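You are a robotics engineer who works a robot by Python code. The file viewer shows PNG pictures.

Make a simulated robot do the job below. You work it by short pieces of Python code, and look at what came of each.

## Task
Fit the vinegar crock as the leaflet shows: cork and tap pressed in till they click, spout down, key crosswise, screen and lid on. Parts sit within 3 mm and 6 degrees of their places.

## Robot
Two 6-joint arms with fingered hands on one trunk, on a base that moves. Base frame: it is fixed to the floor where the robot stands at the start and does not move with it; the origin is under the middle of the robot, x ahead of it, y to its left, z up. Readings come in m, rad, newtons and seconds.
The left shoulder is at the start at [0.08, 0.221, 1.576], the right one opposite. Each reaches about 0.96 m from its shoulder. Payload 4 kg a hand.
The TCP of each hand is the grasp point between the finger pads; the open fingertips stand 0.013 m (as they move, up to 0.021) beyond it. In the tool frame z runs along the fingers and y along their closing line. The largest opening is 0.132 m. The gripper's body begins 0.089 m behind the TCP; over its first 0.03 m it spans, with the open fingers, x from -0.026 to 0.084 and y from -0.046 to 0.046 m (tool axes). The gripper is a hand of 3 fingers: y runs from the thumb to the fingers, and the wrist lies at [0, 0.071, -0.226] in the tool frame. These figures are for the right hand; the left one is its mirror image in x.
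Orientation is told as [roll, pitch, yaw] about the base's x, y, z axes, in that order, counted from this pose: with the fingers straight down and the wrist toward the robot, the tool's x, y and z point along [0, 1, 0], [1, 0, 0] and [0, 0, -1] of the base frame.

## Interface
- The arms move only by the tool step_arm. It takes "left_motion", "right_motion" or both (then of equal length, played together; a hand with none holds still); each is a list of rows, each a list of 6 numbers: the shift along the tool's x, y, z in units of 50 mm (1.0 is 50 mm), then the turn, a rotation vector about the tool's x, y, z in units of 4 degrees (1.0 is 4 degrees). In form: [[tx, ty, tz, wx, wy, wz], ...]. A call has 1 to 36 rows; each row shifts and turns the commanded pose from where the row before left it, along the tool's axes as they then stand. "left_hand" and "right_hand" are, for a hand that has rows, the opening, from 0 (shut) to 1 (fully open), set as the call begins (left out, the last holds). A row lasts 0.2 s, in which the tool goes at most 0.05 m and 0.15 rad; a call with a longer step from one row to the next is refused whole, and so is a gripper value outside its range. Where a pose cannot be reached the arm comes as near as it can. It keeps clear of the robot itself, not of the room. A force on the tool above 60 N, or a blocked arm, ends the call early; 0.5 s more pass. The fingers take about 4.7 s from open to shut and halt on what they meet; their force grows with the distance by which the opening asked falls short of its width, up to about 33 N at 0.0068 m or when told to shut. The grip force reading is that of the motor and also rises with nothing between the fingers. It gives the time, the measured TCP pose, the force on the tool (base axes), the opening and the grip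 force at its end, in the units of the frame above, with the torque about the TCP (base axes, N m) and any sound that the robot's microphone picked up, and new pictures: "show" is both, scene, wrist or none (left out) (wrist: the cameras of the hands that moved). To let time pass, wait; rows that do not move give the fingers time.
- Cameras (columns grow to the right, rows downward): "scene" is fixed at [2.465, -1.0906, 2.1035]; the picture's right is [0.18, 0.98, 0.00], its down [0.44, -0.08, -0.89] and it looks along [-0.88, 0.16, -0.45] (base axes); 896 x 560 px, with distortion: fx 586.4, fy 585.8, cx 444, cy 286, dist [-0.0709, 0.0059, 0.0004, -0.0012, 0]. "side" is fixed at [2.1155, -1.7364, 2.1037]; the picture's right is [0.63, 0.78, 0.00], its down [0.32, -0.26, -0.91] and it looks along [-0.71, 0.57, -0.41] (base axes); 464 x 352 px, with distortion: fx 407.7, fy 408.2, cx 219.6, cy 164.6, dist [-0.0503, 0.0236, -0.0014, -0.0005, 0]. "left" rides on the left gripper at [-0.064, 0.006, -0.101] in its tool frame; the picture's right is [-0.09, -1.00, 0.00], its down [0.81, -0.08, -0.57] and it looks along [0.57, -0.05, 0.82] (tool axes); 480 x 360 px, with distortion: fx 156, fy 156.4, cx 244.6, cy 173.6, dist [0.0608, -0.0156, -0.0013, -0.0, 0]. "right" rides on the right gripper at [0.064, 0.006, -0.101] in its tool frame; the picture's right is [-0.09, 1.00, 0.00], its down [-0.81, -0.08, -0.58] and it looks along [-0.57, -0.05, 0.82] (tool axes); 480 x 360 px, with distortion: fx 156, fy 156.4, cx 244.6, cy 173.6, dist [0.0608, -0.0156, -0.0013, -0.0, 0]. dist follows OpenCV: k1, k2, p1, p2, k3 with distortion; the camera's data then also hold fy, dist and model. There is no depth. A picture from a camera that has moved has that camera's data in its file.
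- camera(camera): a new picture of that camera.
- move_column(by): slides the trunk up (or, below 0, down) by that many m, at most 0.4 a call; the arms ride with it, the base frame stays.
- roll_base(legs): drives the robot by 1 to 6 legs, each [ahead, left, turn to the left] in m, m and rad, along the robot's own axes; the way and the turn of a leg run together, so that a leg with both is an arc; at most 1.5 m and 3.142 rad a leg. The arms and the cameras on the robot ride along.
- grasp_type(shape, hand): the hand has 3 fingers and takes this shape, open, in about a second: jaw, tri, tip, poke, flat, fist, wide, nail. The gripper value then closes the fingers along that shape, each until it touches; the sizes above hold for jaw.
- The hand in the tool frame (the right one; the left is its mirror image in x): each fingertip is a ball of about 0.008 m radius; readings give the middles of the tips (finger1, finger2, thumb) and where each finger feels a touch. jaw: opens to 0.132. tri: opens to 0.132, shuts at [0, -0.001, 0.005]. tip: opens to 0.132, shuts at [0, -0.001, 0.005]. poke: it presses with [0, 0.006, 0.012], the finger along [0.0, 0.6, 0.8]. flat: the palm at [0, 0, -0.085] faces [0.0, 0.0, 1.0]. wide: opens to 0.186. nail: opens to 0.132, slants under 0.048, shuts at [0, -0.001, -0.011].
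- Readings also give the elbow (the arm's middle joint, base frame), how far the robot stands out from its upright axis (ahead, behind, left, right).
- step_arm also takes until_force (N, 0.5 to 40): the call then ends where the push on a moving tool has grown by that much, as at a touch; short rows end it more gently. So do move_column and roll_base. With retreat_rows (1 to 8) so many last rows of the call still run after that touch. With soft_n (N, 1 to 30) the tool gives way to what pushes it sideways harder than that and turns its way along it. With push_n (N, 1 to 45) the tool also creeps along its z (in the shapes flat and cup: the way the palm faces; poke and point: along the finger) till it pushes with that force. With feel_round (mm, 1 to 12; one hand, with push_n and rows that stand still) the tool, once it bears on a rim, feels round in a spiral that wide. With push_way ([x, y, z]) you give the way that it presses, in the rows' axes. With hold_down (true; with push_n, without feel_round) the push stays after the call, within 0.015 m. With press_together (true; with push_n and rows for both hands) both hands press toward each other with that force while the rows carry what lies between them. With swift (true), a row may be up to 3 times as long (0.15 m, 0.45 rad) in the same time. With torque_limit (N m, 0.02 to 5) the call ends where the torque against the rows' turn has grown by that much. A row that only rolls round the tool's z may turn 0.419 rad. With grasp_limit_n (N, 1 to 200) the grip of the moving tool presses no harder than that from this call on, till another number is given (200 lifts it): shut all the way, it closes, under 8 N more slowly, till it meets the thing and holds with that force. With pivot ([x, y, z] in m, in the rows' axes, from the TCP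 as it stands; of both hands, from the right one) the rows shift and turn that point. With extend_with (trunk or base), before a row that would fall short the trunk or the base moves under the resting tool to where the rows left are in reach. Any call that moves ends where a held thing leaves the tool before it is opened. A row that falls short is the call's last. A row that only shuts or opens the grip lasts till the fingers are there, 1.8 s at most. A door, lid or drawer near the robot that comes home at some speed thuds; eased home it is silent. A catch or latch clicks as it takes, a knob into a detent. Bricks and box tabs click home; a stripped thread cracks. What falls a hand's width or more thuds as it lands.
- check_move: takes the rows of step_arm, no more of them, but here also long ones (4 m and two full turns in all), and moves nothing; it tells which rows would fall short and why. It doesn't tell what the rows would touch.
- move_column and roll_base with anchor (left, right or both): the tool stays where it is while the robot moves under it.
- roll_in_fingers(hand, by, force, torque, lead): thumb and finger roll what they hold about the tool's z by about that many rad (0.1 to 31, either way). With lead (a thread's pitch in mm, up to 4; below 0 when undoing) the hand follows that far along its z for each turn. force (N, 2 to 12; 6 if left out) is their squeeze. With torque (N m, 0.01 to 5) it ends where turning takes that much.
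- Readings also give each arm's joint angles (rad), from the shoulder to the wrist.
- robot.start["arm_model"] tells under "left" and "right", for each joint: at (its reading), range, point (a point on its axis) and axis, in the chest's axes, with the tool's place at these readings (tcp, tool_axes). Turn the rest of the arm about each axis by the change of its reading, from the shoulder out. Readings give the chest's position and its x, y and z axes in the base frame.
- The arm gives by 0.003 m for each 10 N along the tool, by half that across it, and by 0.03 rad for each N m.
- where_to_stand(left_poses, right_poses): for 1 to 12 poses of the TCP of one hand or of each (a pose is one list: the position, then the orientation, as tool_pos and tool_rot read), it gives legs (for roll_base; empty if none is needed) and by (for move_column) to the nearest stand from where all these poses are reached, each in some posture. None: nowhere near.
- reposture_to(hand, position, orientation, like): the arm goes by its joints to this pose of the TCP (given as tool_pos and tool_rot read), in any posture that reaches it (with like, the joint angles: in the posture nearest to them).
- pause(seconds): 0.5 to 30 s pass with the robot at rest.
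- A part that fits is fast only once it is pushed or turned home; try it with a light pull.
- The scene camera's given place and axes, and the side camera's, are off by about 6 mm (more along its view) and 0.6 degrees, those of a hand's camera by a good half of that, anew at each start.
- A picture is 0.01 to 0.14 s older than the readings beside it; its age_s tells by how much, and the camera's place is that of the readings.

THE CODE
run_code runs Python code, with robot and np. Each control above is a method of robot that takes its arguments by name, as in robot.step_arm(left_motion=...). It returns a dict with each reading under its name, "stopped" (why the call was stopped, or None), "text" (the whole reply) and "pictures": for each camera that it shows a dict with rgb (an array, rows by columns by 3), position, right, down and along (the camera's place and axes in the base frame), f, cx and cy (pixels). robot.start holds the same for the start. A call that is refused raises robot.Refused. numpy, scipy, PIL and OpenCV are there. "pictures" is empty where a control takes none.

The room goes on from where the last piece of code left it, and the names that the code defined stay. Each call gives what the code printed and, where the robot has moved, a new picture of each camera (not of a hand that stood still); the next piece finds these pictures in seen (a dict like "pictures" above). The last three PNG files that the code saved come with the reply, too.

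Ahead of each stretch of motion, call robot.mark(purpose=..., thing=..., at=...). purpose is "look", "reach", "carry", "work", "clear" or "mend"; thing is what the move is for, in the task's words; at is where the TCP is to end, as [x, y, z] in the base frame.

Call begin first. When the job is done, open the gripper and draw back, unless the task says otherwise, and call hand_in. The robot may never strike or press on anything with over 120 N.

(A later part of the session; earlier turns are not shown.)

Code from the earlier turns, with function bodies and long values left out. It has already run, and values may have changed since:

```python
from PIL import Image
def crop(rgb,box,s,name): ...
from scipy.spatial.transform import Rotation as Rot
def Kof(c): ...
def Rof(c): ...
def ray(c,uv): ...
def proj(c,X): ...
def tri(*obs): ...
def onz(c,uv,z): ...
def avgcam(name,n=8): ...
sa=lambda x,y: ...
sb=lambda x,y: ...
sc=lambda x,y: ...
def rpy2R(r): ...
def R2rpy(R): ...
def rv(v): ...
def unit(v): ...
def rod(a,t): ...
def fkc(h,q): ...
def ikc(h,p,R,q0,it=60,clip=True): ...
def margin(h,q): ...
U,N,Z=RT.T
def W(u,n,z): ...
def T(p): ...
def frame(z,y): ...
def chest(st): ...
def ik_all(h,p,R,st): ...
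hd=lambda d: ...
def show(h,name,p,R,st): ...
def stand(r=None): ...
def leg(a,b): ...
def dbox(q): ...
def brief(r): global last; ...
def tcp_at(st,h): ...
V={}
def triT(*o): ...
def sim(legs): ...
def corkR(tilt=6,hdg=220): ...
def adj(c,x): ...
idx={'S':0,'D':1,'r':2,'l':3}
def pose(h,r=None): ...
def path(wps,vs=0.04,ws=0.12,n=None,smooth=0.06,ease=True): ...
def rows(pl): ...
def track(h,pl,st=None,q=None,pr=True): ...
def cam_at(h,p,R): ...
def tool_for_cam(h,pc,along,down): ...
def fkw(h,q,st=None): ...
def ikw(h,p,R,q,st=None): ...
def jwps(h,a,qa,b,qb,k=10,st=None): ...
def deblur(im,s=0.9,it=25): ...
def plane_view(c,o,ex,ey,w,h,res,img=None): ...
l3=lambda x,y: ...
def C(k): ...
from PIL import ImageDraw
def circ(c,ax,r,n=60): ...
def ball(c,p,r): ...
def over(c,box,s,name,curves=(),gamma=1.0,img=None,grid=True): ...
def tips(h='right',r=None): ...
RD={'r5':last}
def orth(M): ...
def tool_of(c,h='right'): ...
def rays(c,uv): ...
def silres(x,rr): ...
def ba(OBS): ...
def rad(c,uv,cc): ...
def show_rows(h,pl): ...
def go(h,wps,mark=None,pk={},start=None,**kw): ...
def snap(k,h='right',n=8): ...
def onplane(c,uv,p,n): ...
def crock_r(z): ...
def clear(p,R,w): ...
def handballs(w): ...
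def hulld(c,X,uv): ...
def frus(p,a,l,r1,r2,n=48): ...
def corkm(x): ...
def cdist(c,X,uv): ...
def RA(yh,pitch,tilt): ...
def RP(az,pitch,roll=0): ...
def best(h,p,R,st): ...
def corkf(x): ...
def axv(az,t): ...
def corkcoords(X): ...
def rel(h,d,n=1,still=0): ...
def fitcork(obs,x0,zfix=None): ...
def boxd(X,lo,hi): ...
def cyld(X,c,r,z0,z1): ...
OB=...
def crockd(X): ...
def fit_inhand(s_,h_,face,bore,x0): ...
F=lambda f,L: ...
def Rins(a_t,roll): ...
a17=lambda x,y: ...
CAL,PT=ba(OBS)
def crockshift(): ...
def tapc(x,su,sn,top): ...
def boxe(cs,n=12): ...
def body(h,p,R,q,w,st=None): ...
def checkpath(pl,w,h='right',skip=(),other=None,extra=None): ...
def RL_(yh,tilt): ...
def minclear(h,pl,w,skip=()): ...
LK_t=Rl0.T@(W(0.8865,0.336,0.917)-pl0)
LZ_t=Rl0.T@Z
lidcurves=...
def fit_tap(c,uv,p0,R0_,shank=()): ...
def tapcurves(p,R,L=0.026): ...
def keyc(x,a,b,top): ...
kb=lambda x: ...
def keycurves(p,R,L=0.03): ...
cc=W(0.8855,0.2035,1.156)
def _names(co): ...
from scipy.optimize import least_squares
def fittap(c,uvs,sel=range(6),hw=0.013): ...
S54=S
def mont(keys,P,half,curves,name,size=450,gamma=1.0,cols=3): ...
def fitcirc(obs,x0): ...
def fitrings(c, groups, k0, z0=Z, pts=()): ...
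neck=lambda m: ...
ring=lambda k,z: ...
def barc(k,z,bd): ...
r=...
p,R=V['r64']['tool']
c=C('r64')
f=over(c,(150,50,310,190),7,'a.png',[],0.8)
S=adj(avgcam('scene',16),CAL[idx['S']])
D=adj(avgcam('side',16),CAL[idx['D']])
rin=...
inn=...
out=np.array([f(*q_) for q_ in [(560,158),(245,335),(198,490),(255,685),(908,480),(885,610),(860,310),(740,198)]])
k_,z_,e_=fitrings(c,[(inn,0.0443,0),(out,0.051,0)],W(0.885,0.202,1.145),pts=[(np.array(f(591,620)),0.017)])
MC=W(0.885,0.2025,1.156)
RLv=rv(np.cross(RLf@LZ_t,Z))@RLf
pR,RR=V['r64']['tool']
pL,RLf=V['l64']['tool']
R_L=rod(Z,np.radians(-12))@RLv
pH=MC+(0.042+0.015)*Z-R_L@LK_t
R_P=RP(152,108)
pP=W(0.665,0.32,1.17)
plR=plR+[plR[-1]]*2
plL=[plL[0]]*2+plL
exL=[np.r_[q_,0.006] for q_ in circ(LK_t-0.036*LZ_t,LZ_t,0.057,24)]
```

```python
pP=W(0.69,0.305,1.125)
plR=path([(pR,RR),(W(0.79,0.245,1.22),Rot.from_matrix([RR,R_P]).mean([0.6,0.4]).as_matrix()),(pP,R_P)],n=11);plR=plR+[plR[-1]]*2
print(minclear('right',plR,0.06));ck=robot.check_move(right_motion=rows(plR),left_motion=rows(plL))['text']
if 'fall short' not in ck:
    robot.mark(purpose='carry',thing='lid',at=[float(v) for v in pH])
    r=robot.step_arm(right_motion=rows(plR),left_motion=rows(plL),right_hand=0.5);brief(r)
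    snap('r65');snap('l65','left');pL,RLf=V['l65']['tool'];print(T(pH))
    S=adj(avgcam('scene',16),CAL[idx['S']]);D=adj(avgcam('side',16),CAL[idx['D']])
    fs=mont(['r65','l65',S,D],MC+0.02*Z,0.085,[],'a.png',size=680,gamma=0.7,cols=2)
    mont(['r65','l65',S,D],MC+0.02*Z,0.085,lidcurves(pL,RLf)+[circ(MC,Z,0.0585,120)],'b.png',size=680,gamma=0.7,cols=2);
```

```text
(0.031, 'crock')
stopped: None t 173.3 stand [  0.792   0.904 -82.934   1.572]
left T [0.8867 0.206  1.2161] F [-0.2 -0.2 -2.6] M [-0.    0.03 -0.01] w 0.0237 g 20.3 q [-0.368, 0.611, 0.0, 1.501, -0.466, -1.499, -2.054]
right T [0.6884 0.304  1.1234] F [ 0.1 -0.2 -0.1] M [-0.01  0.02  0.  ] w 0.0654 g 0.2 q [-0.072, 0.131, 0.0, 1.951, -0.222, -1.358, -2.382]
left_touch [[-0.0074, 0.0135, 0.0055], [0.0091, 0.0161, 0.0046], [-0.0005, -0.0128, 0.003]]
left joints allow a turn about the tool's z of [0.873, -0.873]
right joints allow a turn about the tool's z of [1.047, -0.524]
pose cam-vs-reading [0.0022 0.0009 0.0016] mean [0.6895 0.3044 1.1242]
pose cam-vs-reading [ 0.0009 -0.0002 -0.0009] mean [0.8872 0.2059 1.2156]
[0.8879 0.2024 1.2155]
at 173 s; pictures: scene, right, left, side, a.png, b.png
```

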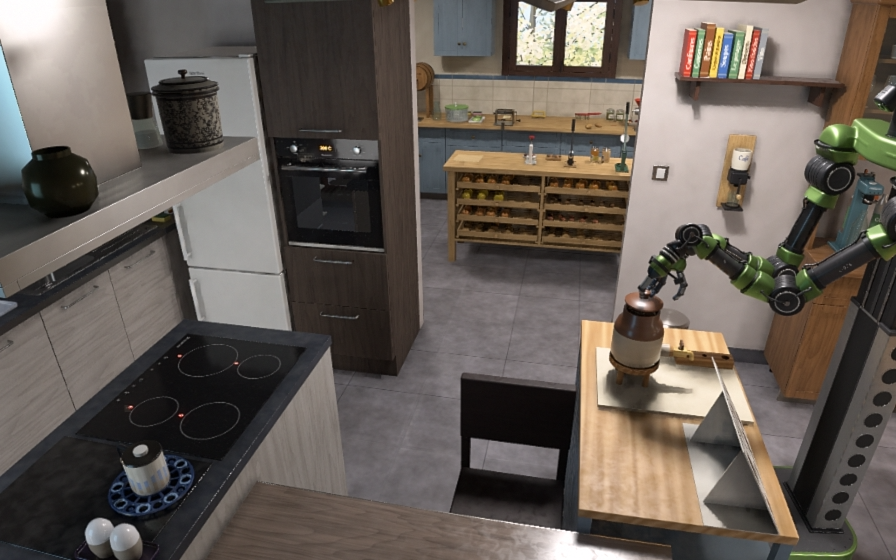

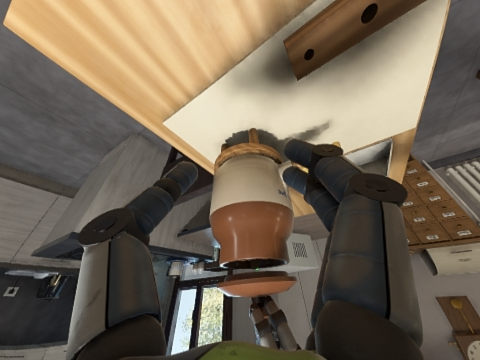

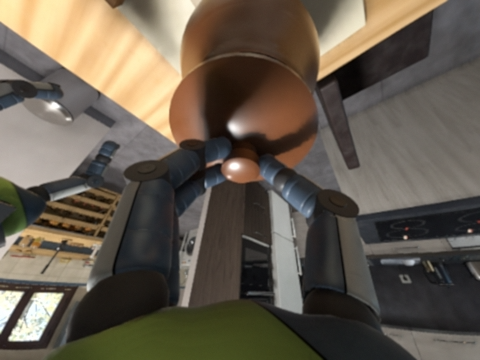

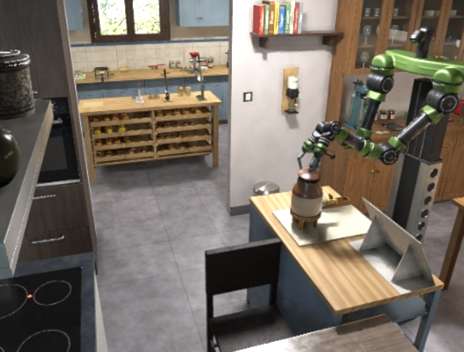

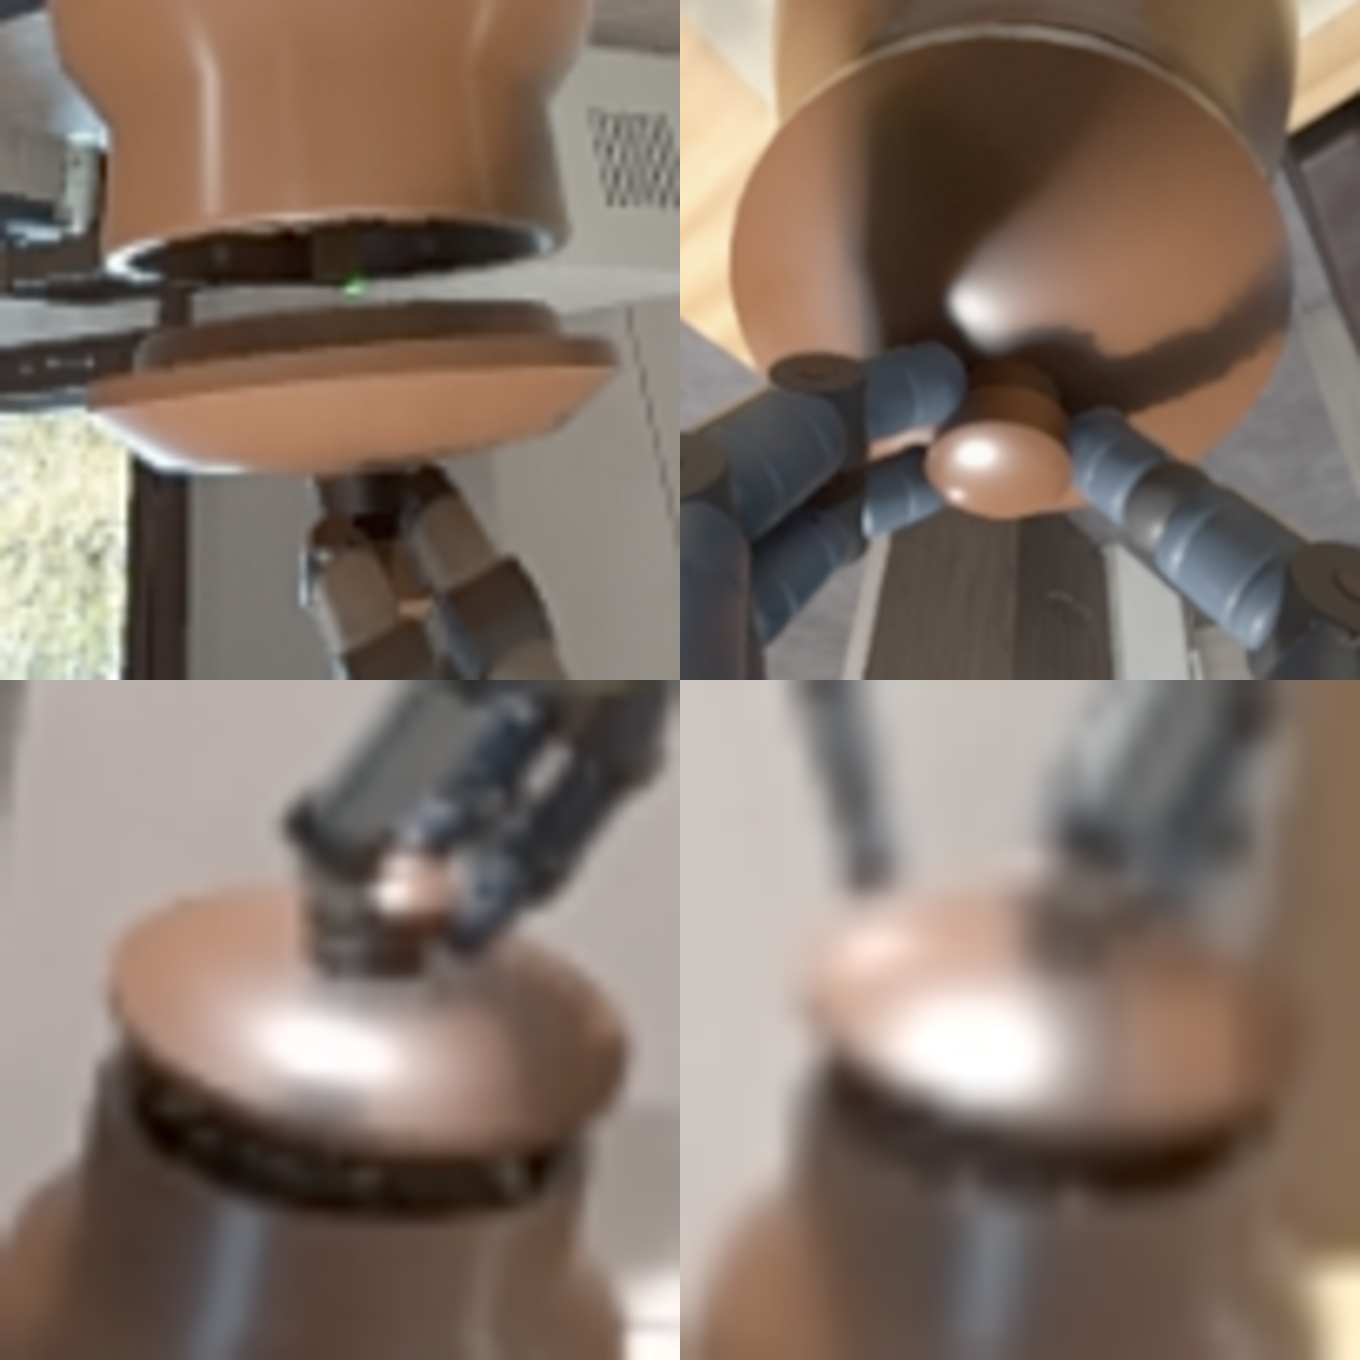

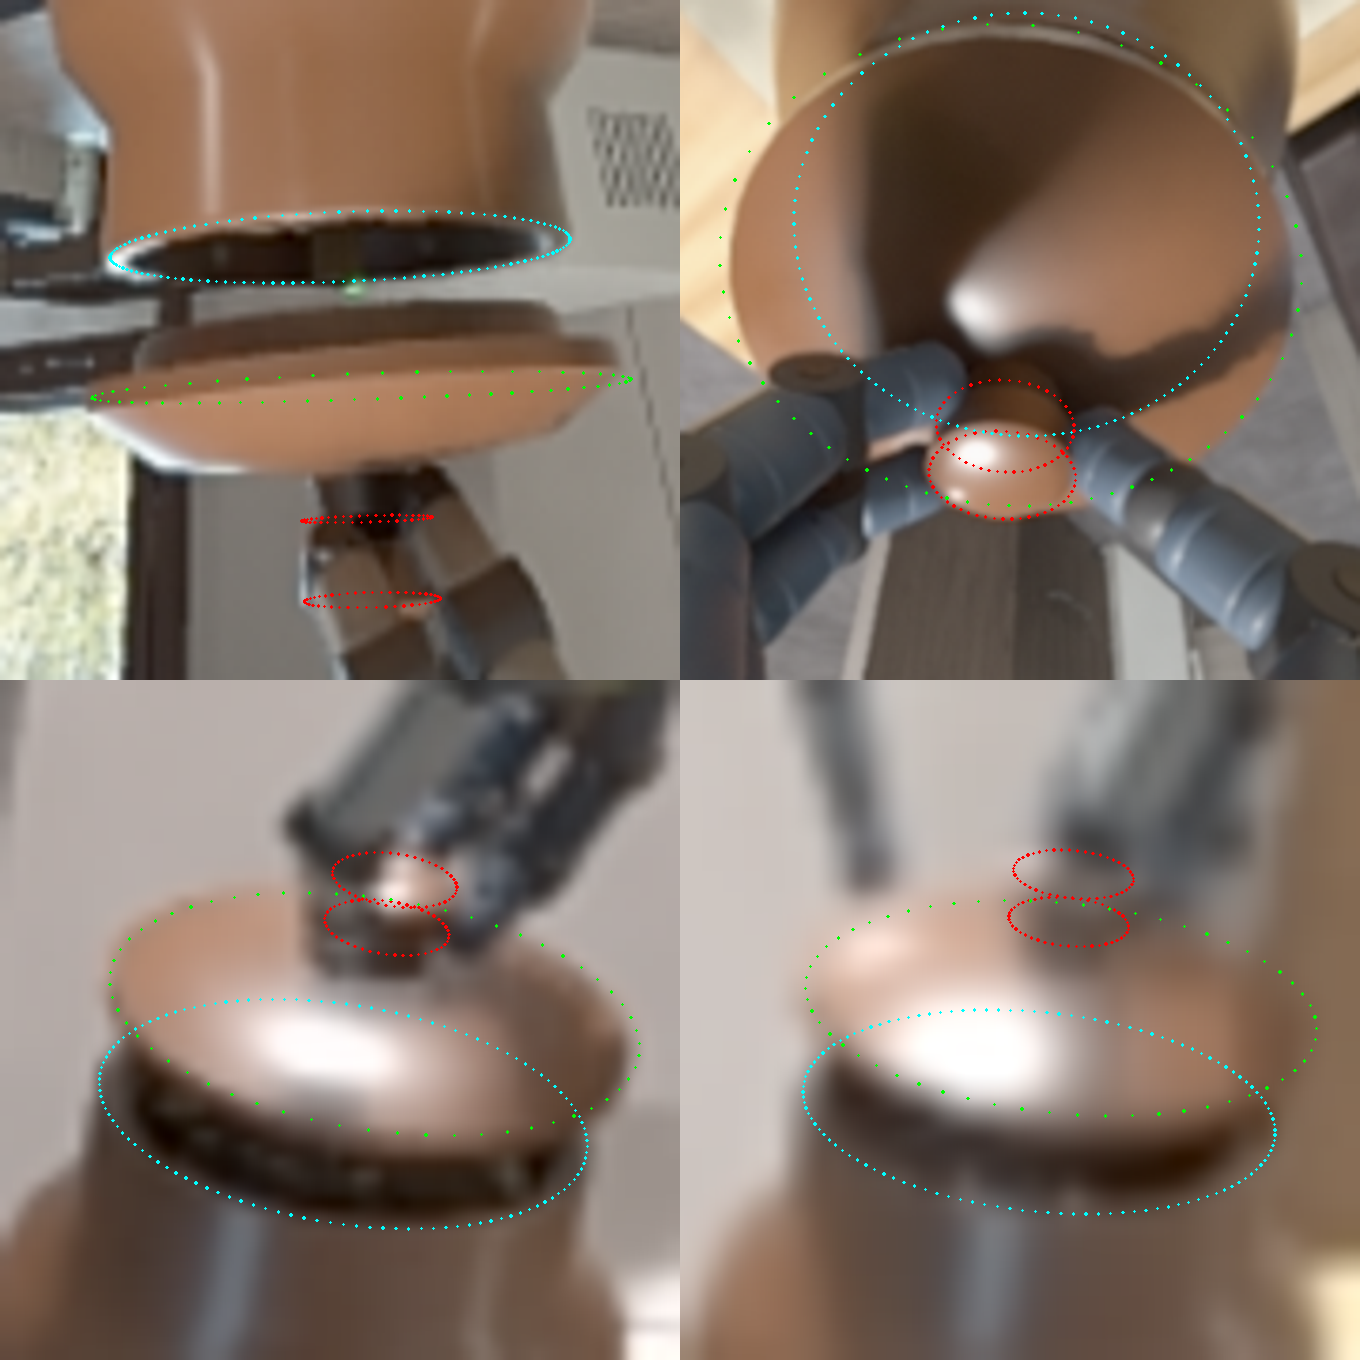

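```python
def rect(c,P,half,name,size=1000,hz=None,gamma=0.7,marks=()):
    # picture redrawn on the upright plane through P that faces the camera
    d=unit(np.r_[(P-c['position'])[:2],0]);e=np.cross(d,Z);hz=hz or (-half,half);s_=2*half/size
    xs=(np.arange(size)-size/2+.5)*s_;zs=np.arange(hz[1],hz[0],-s_);XX,ZZ=np.meshgrid(xs,zs)
    uv=proj(c,P+XX.reshape(-1,1)*e+ZZ.reshape(-1,1)*Z).reshape(len(zs),size,2).astype('float32')
    import cv2
    a=cv2.remap(np.asarray(c['rgb'],'float32'),uv[...,0],uv[...,1],cv2.INTER_CUBIC);a=255*(np.clip(a,0,255)/255)**gamma
    im=Image.fromarray(a.astype('uint8'));dr=ImageDraw.Draw(im)
    for m in marks:
        for sg in (-1,1):
            for y in range(0,im.height,8): dr.point([size/2+sg*m/s_,y],fill='lime');dr.point([size/2+sg*m/s_,y+1],fill='lime')
    for x in range(0,size,8): dr.point([x,hz[1]/s_],fill='cyan')
    im.save(name);print('right in picture =',np.round(T(e),3),'mm/px',s_*1000,'dist',np.linalg.norm((P-c['position'])[:2]));return e
e1=rect(C('r65'),MC,0.075,'a.png',1200,(-0.025,0.055),marks=(0.052,0.06,0.064))
f=over(V['l65'],(160,0,330,190),6,'b.png',[],0.8)
e3=rect(S,MC,0.09,'c.png',1200,(-0.07,0.07),marks=(0.06,0.063))
```

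```text
right in picture = [-0.49  -0.872  0.   ] mm/px 0.125 dist 0.31204095897078965
right in picture = [0.153 0.988 0.   ] mm/px 0.15 dist 1.8268180141383257
at 173 s; pictures: a.png, b.png, c.png
```

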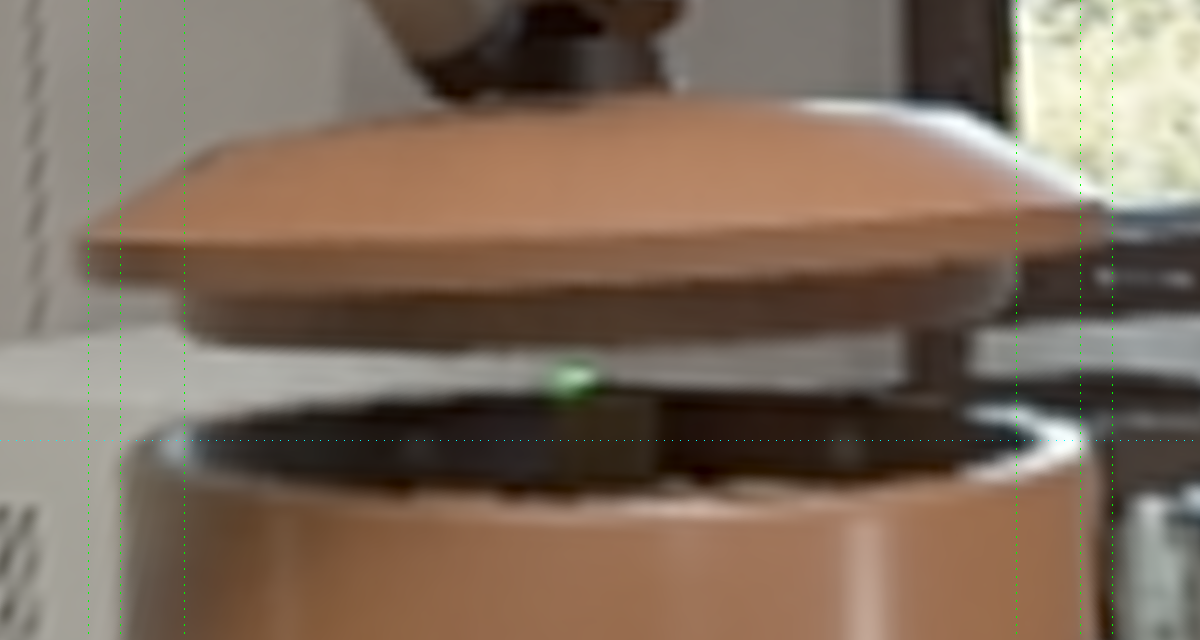

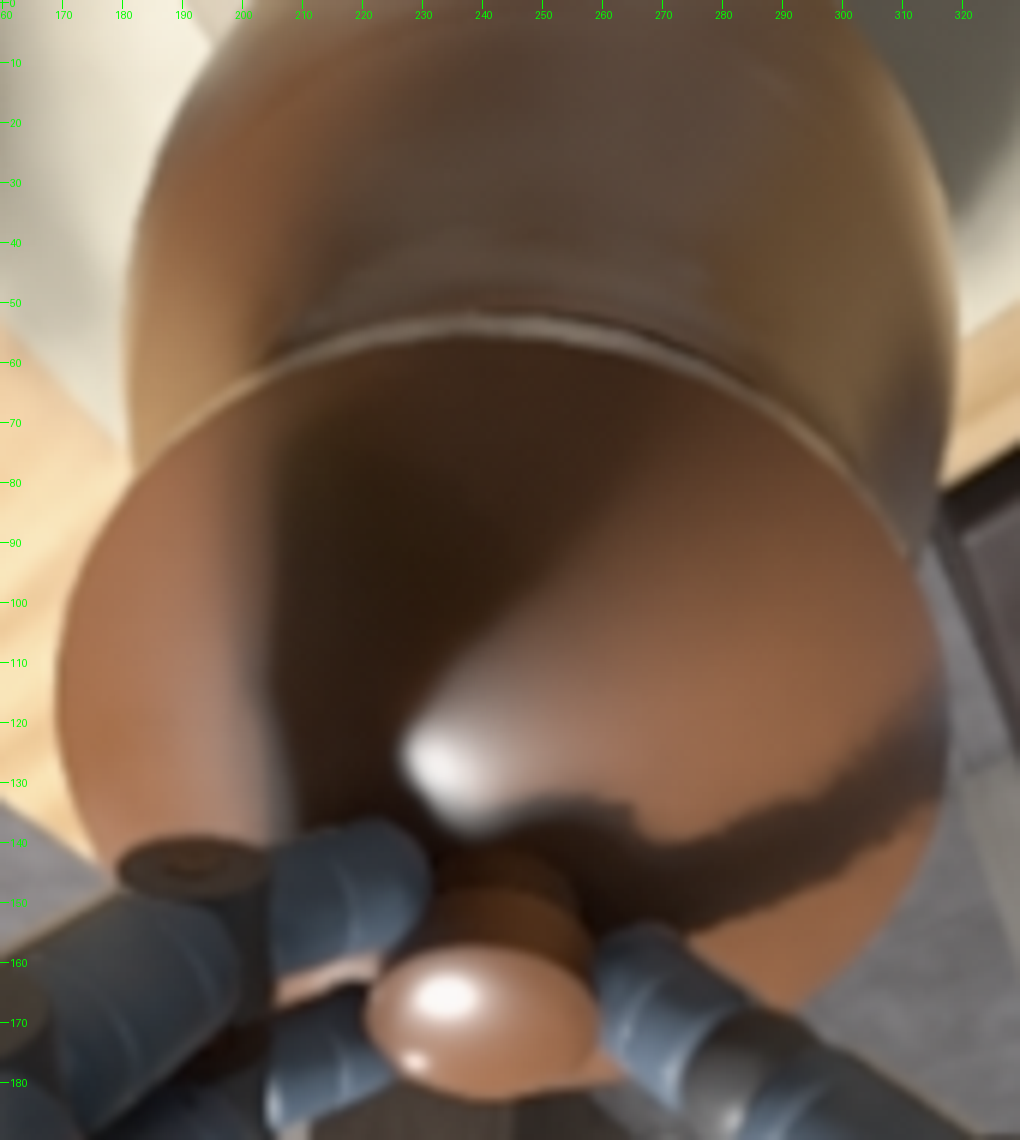

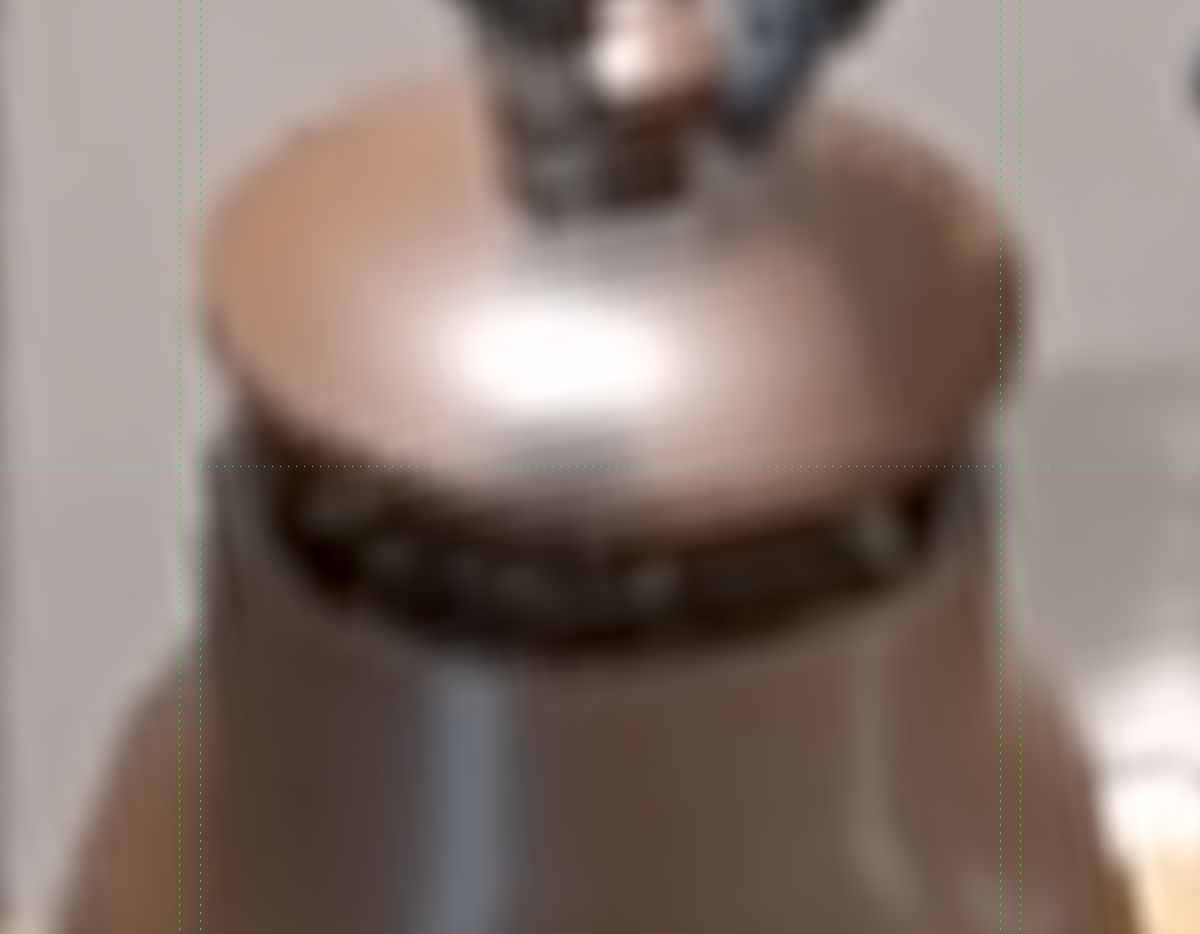

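```python
lidp=[(56,710),(68,590),(137,468),(260,382),(480,336),(690,378),(860,485),(925,590),(949,720),(922,875),(800,1010),(600,1085),(80,830)]
crl=[(230,12),(165,130),(132,240),(123,340),(132,450)];crr=[(842,10),(915,130),(950,240),(960,340),(945,460),(920,560)]
for nm,c_ in (('raw',V['l65']),('cal',C('l65'))):
    for z0 in (1.183,):
        P=np.array([T(onz(c_,f(*q_),z0))[:2] for q_ in lidp]);s=least_squares(lambda x:np.linalg.norm(P-x[:2],axis=1)-x[2],[0.885,0.2,0.05]);print(nm,'lid',z0,s.x,np.round(s.fun*1000,1));a_=s.x[:2]
    d_=unit(np.r_[a_-T(c_['position'])[:2],0]);e_=np.cross(d_,Z)[:2]
    for z0 in (1.08,1.09,1.10):
        P=np.array([T(onz(c_,f(*q_),z0))[:2] for q_ in crl+crr]);s=least_squares(lambda x:np.linalg.norm(P-x[:2],axis=1)-x[2],[0.885,0.2,0.05]);print(nm,'crock',z0,s.x,np.round(s.fun*1000,1),e_,1000*(s.x[:2]-a_)@e_)
e4=rect(D,MC,0.09,'c.png',1200,(-0.07,0.07),marks=(0.06,0.063))
```

```text
raw lid 1.183 [0.8824 0.203  0.0641] [-1.1  0.   0.8  0.8  0.5  0.1  0.3 -0.4 -1.5 -0.2  0.5  0.8 -0.8]
raw crock 1.08 [0.8849 0.2017 0.0833] [ 1.1  0.3 -0.1 -0.5 -0.5 -0.1 -0.4 -0.3 -0.2 -0.5  1.3] [-0.7664  0.6424] -2.767838365017147
raw crock 1.09 [0.8878 0.2054 0.0794] [ 1.   0.3 -0.1 -0.4 -0.5 -0.1 -0.4 -0.3 -0.2 -0.5  1.2] [-0.7664  0.6424] -2.636478414402589
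raw crock 1.1 [0.8907 0.2091 0.0754] [ 1.   0.2 -0.1 -0.4 -0.4 -0.1 -0.4 -0.3 -0.2 -0.5  1.1] [-0.7664  0.6424] -2.5051184164274276
cal lid 1.183 [0.8799 0.2    0.0662] [-1.2 -0.   0.9  0.9  0.6  0.2  0.4 -0.5 -1.6 -0.3  0.5  1.  -0.9]
cal crock 1.08 [0.8833 0.1997 0.0847] [ 1.1  0.3 -0.1 -0.5 -0.5 -0.1 -0.4 -0.4 -0.3 -0.5  1.3] [-0.767   0.6417] -2.7054007428262055
cal crock 1.09 [0.8862 0.2034 0.0807] [ 1.1  0.3 -0.1 -0.4 -0.4 -0.1 -0.4 -0.3 -0.3 -0.5  1.2] [-0.767   0.6417] -2.57882729590819
cal crock 1.1 [0.8891 0.2071 0.0767] [ 1.   0.2 -0.1 -0.4 -0.4 -0.1 -0.4 -0.3 -0.2 -0.5  1.2] [-0.767   0.6417] -2.452254785282545
right in picture = [0.504 0.864 0.   ] mm/px 0.15 dist 2.0112424778435143
at 173 s; pictures: c.png
```

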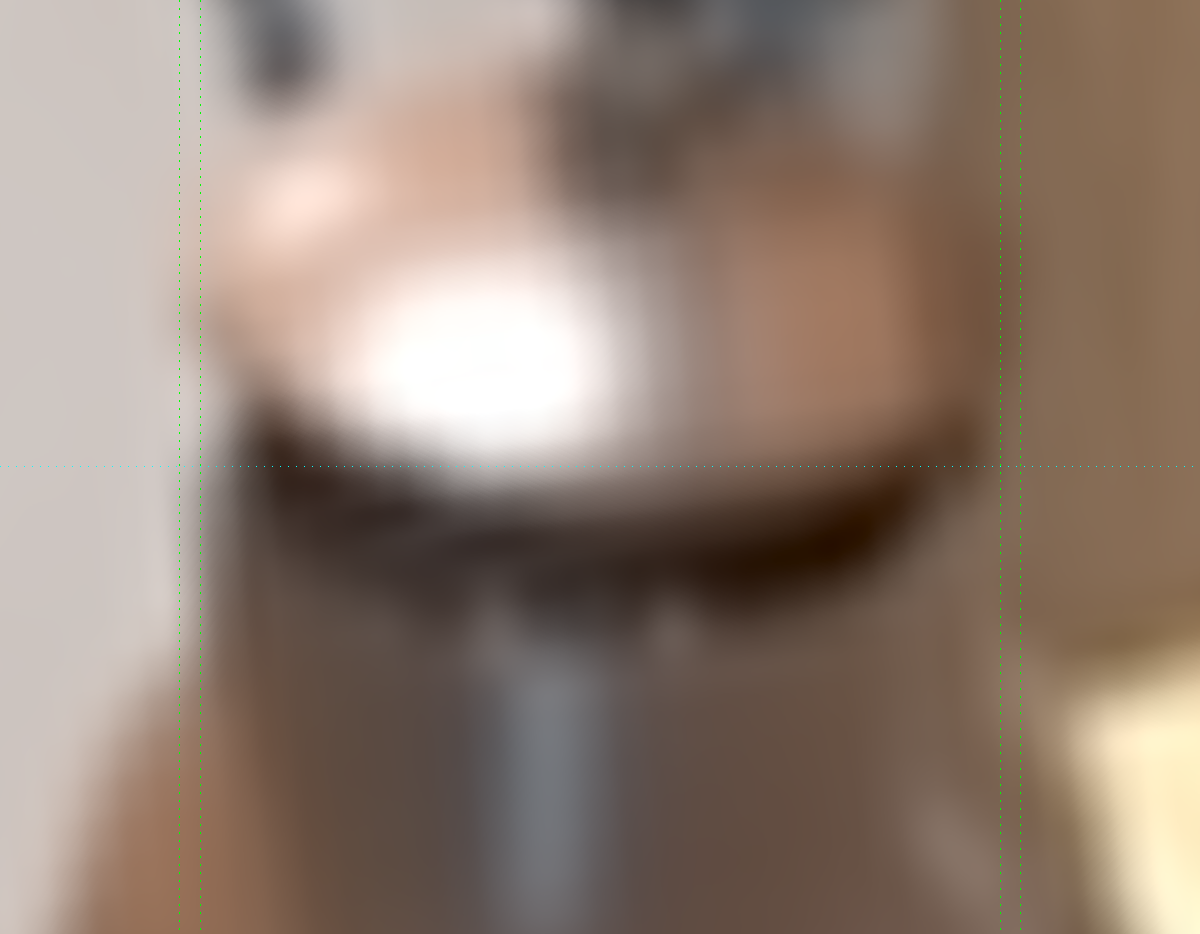

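```python
LF_t=LK_t-0.040*LZ_t
Rb=rod(unit(np.cross(Z,e1)),np.radians(1.4))@RLf
pb=pL+RLf@LF_t+W(0.0013,-0.0025,-0.011)-Rb@LF_t
r=go('left',[(pb,Rb)],('carry','lid'),dict(n=3),start=(pL,RLf))
snap('r66');snap('l66','left');pL,RLf=V['l66']['tool'];print(T(pb))
S=adj(avgcam('scene',16),CAL[idx['S']])
e1=rect(C('r66'),MC,0.075,'a.png',1200,(-0.025,0.055),marks=(0.052,0.06,0.064))
f=over(V['l66'],(160,0,330,190),6,'b.png',[],0.8)
e3=rect(S,MC,0.09,'c.png',1200,(-0.07,0.07),marks=(0.06,0.063))
```

```text
stopped: None t 174.5 stand [  0.792   0.904 -82.934   1.572]
left T [0.8865 0.202  1.2042] F [-0.4 -0.4 -2. ] M [ 0.04 -0.01 -0.03] w 0.0237 g 20.0 q [-0.367, 0.625, 0.0, 1.45, -0.471, -1.48, -2.051]
right T [0.6883 0.3041 1.1234] F [ 0.2 -0.3  0.3] M [-0.01 -0.   -0.03] w 0.0654 g 0.2 q [-0.072, 0.131, 0.0, 1.953, -0.223, -1.358, -2.382]
left_touch [[-0.0073, 0.0145, 0.0056], [0.0096, 0.0147, 0.0039], [0.0005, -0.0128, 0.0033]]
left joints allow a turn about the tool's z of [0.873, -1.047]
pose cam-vs-reading [0.0022 0.0009 0.0017] mean [0.6894 0.3045 1.1242]
pose cam-vs-reading [ 0.001  -0.001   0.0004] mean [0.887  0.2015 1.2044]
[0.888  0.2025 1.2047]
right in picture = [-0.49  -0.871  0.   ] mm/px 0.125 dist 0.31211898412692524
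right in picture = [0.153 0.988 0.   ] mm/px 0.15 dist 1.8268180141383257
at 175 s; pictures: scene, left, side, a.png, b.png, c.png
```

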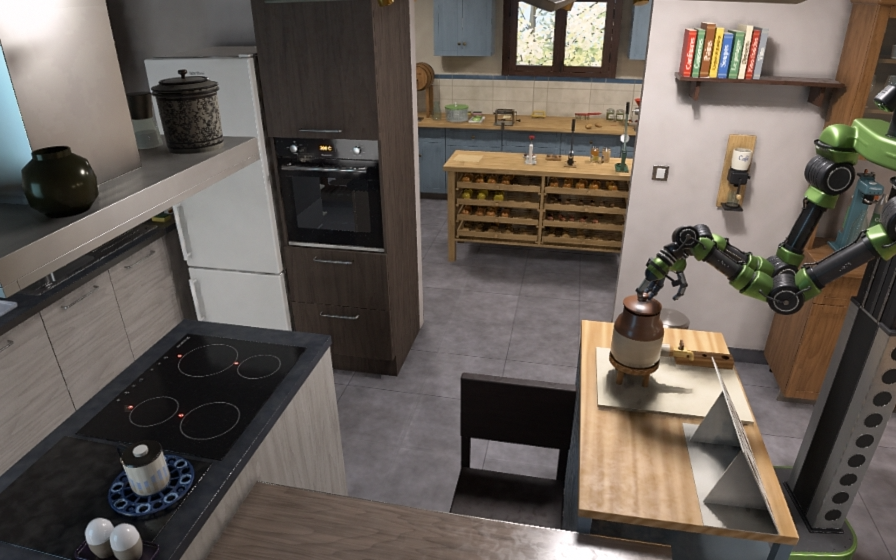

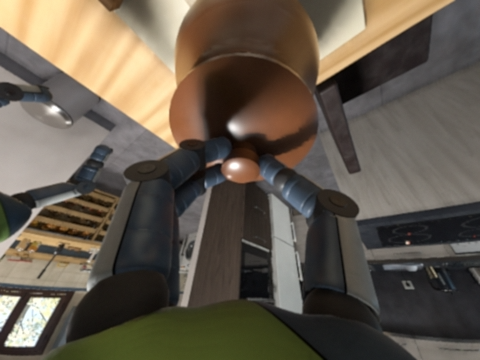

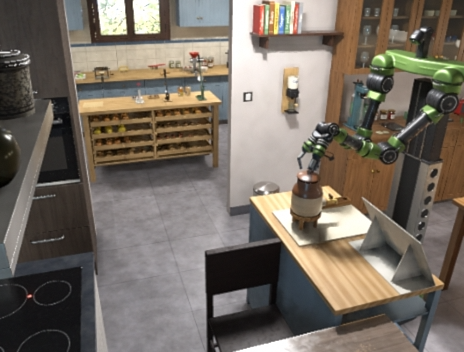

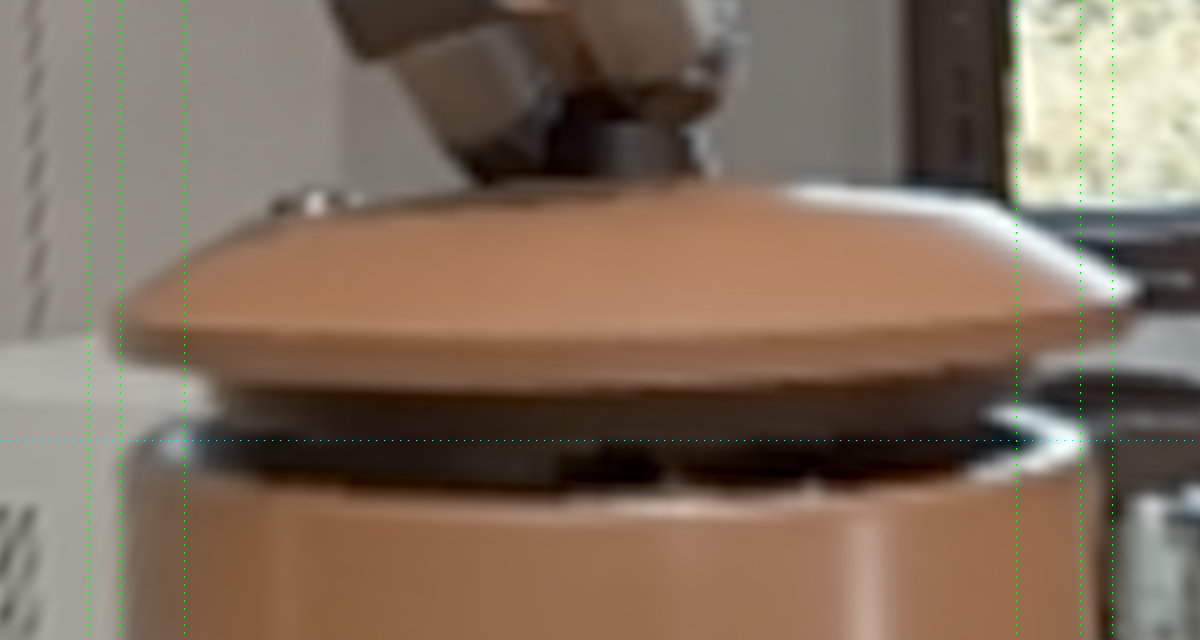

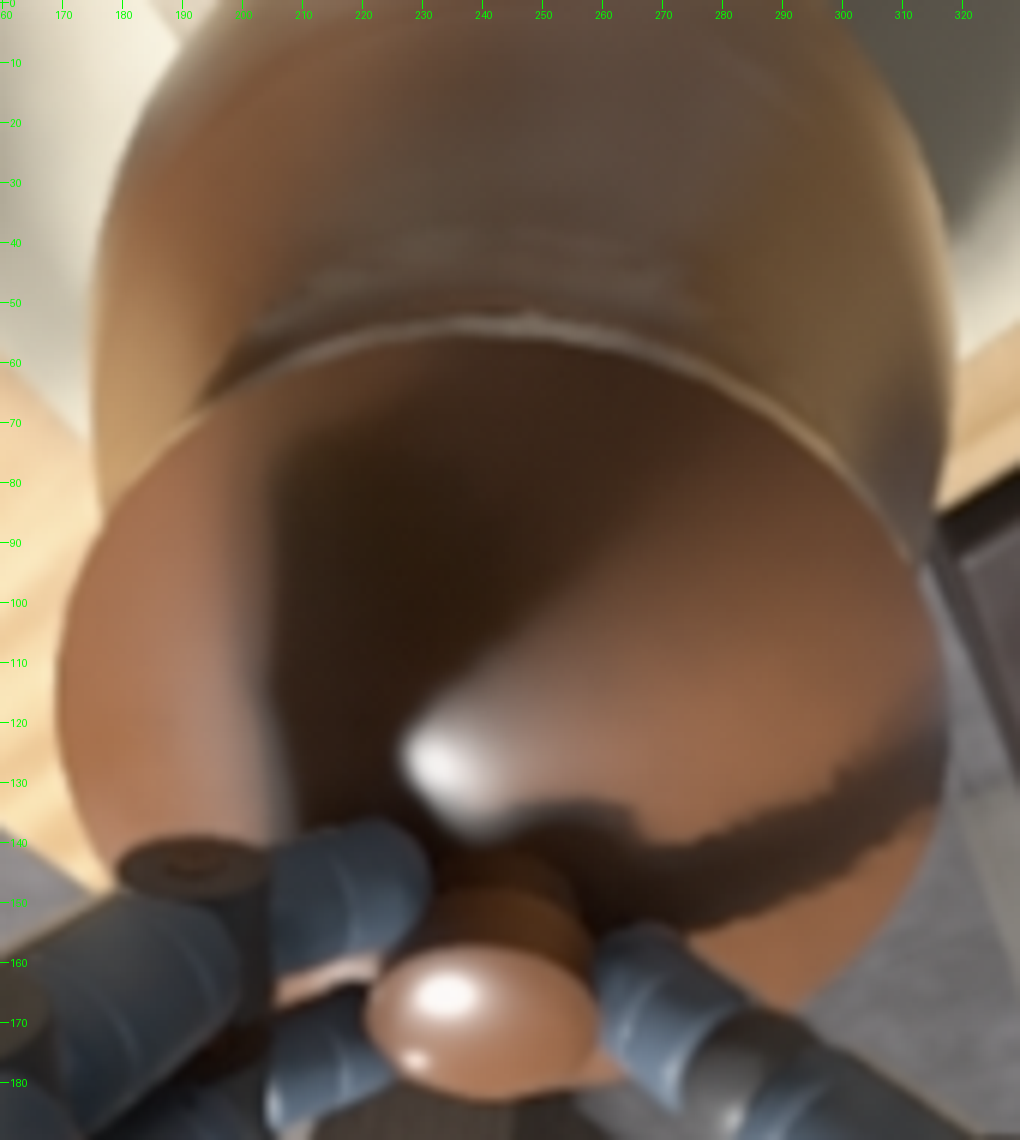

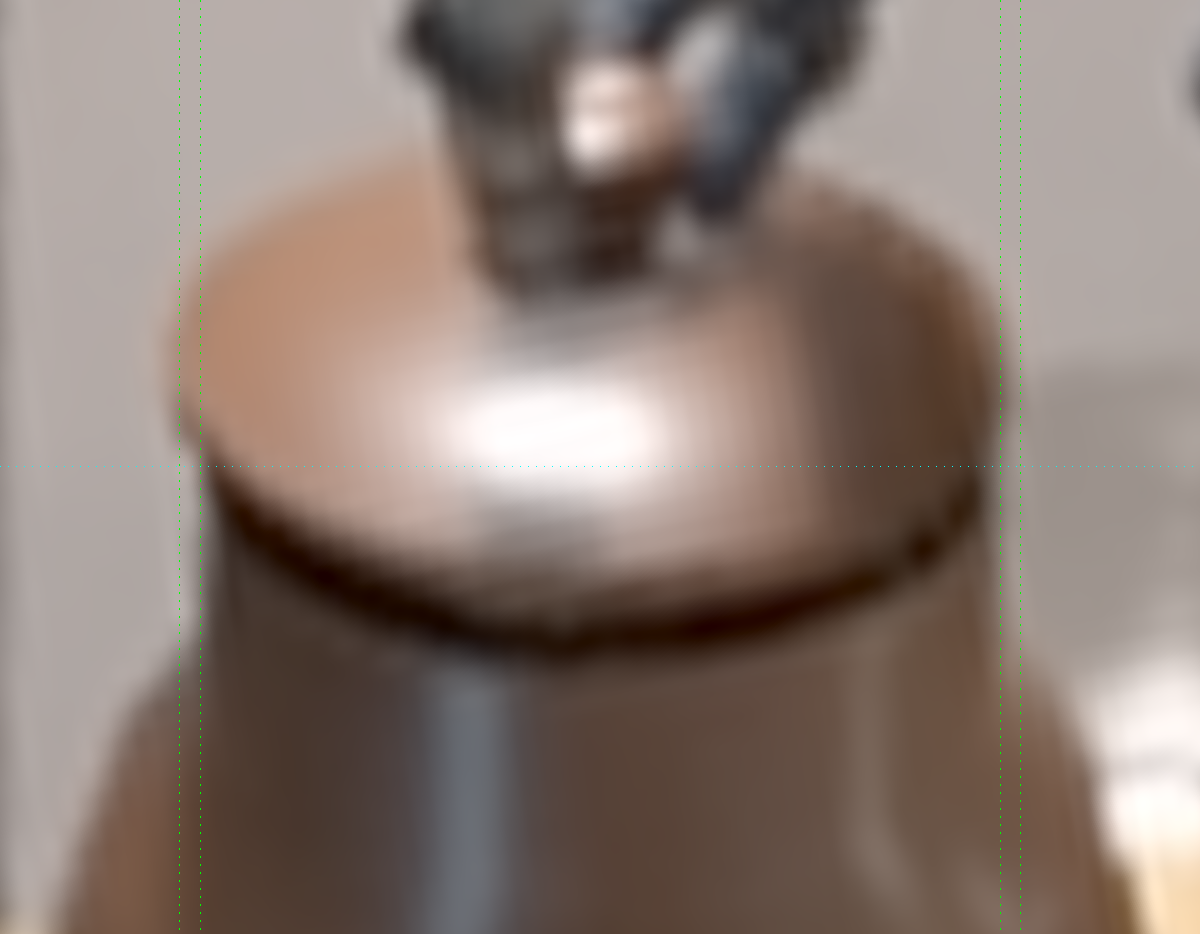

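```python
crl=[(212,12),(137,140),(102,250),(90,370),(101,490)];crr=[(842,10),(912,130),(949,250),(958,350),(943,470),(922,555)]
c_=V['l66']
P=np.array([T(onz(c_,f(*q_),1.172))[:2] for q_ in lidp]);a_=least_squares(lambda x:np.linalg.norm(P-x[:2],axis=1)-x[2],[0.885,0.2,0.05]).x[:2]
d_=unit(np.r_[a_-T(c_['position'])[:2],0]);e_=np.cross(d_,Z)[:2]
P=np.array([T(onz(c_,f(*q_),1.083))[:2] for q_ in crl+crr]);b_=least_squares(lambda x:np.linalg.norm(P-x[:2],axis=1)-x[2],[0.885,0.2,0.05]).x[:2]
A_=np.array([T(e1)[:2]/0.5,T(e3)[:2]/0.7,e_/0.8]);y_=np.array([-1.6/0.5,1.5/0.7,1000*(b_-a_)@e_/0.8])
dd=np.linalg.lstsq(A_,y_,rcond=None)[0];print(dd,A_@dd-y_,1000*(b_-a_)@e_)
if np.linalg.norm(dd)<3:
    robot.mark(purpose='carry',thing='lid',at=[float(v) for v in pL+W(dd[0]/1000,dd[1]/1000,-0.0115)])
    r=robot.step_arm(left_motion=rel('left',W(dd[0]/1000,dd[1]/1000,-0.001),1)+rel('left',W(0,0,-0.015),7,3),until_force=9);brief(r)
    snap('r67');snap('l67','left');pL,RLf=V['l67']['tool']
    S=adj(avgcam('scene',16),CAL[idx['S']])
    e1=rect(C('r67'),MC,0.075,'a.png',1200,(-0.025,0.055),marks=(0.052,0.06,0.064))
    e3=rect(S,MC,0.09,'c.png',1200,(-0.07,0.07),marks=(0.06,0.063))
```

```text
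[0.6495 1.4527] [ 0.0309  0.0498 -0.0204] 0.45871470157987504
stopped: None t 176.9 stand [  0.792   0.904 -82.934   1.572]
left T [0.8875 0.2025 1.1915] F [-0.9 -0.6  2.4] M [ 0.02 -0.02  0.01] w 0.0247 g 20.4 q [-0.367, 0.609, 0.0, 1.436, -0.473, -1.454, -2.037]
right T [0.6883 0.3041 1.1232] F [ 0.6 -0.3  0.5] M [-0.02  0.01 -0.01] w 0.0654 g 0.0 q [-0.072, 0.131, 0.0, 1.951, -0.223, -1.356, -2.382]
left_mean force [-0.55, -0.59, 1.29]
left_touch [[-0.0096, 0.0134, 0.0062], [0.0085, 0.0142, 0.0028], [-0.0006, -0.0135, 0.0032]]
right_mean force [0.07, 0.1, 0.18]
left joints allow a turn about the tool's z of [0.873, -1.047]
pose cam-vs-reading [0.0021 0.001  0.0018] mean [0.6894 0.3046 1.1241]
pose cam-vs-reading [-0.0001 -0.0006 -0.0003] mean [0.8875 0.2022 1.1914]
right in picture = [-0.491 -0.871  0.   ] mm/px 0.125 dist 0.31215810362517654
right in picture = [0.153 0.988 0.   ] mm/px 0.15 dist 1.8268180141383257
at 177 s; pictures: scene, left, side, a.png, c.png
```

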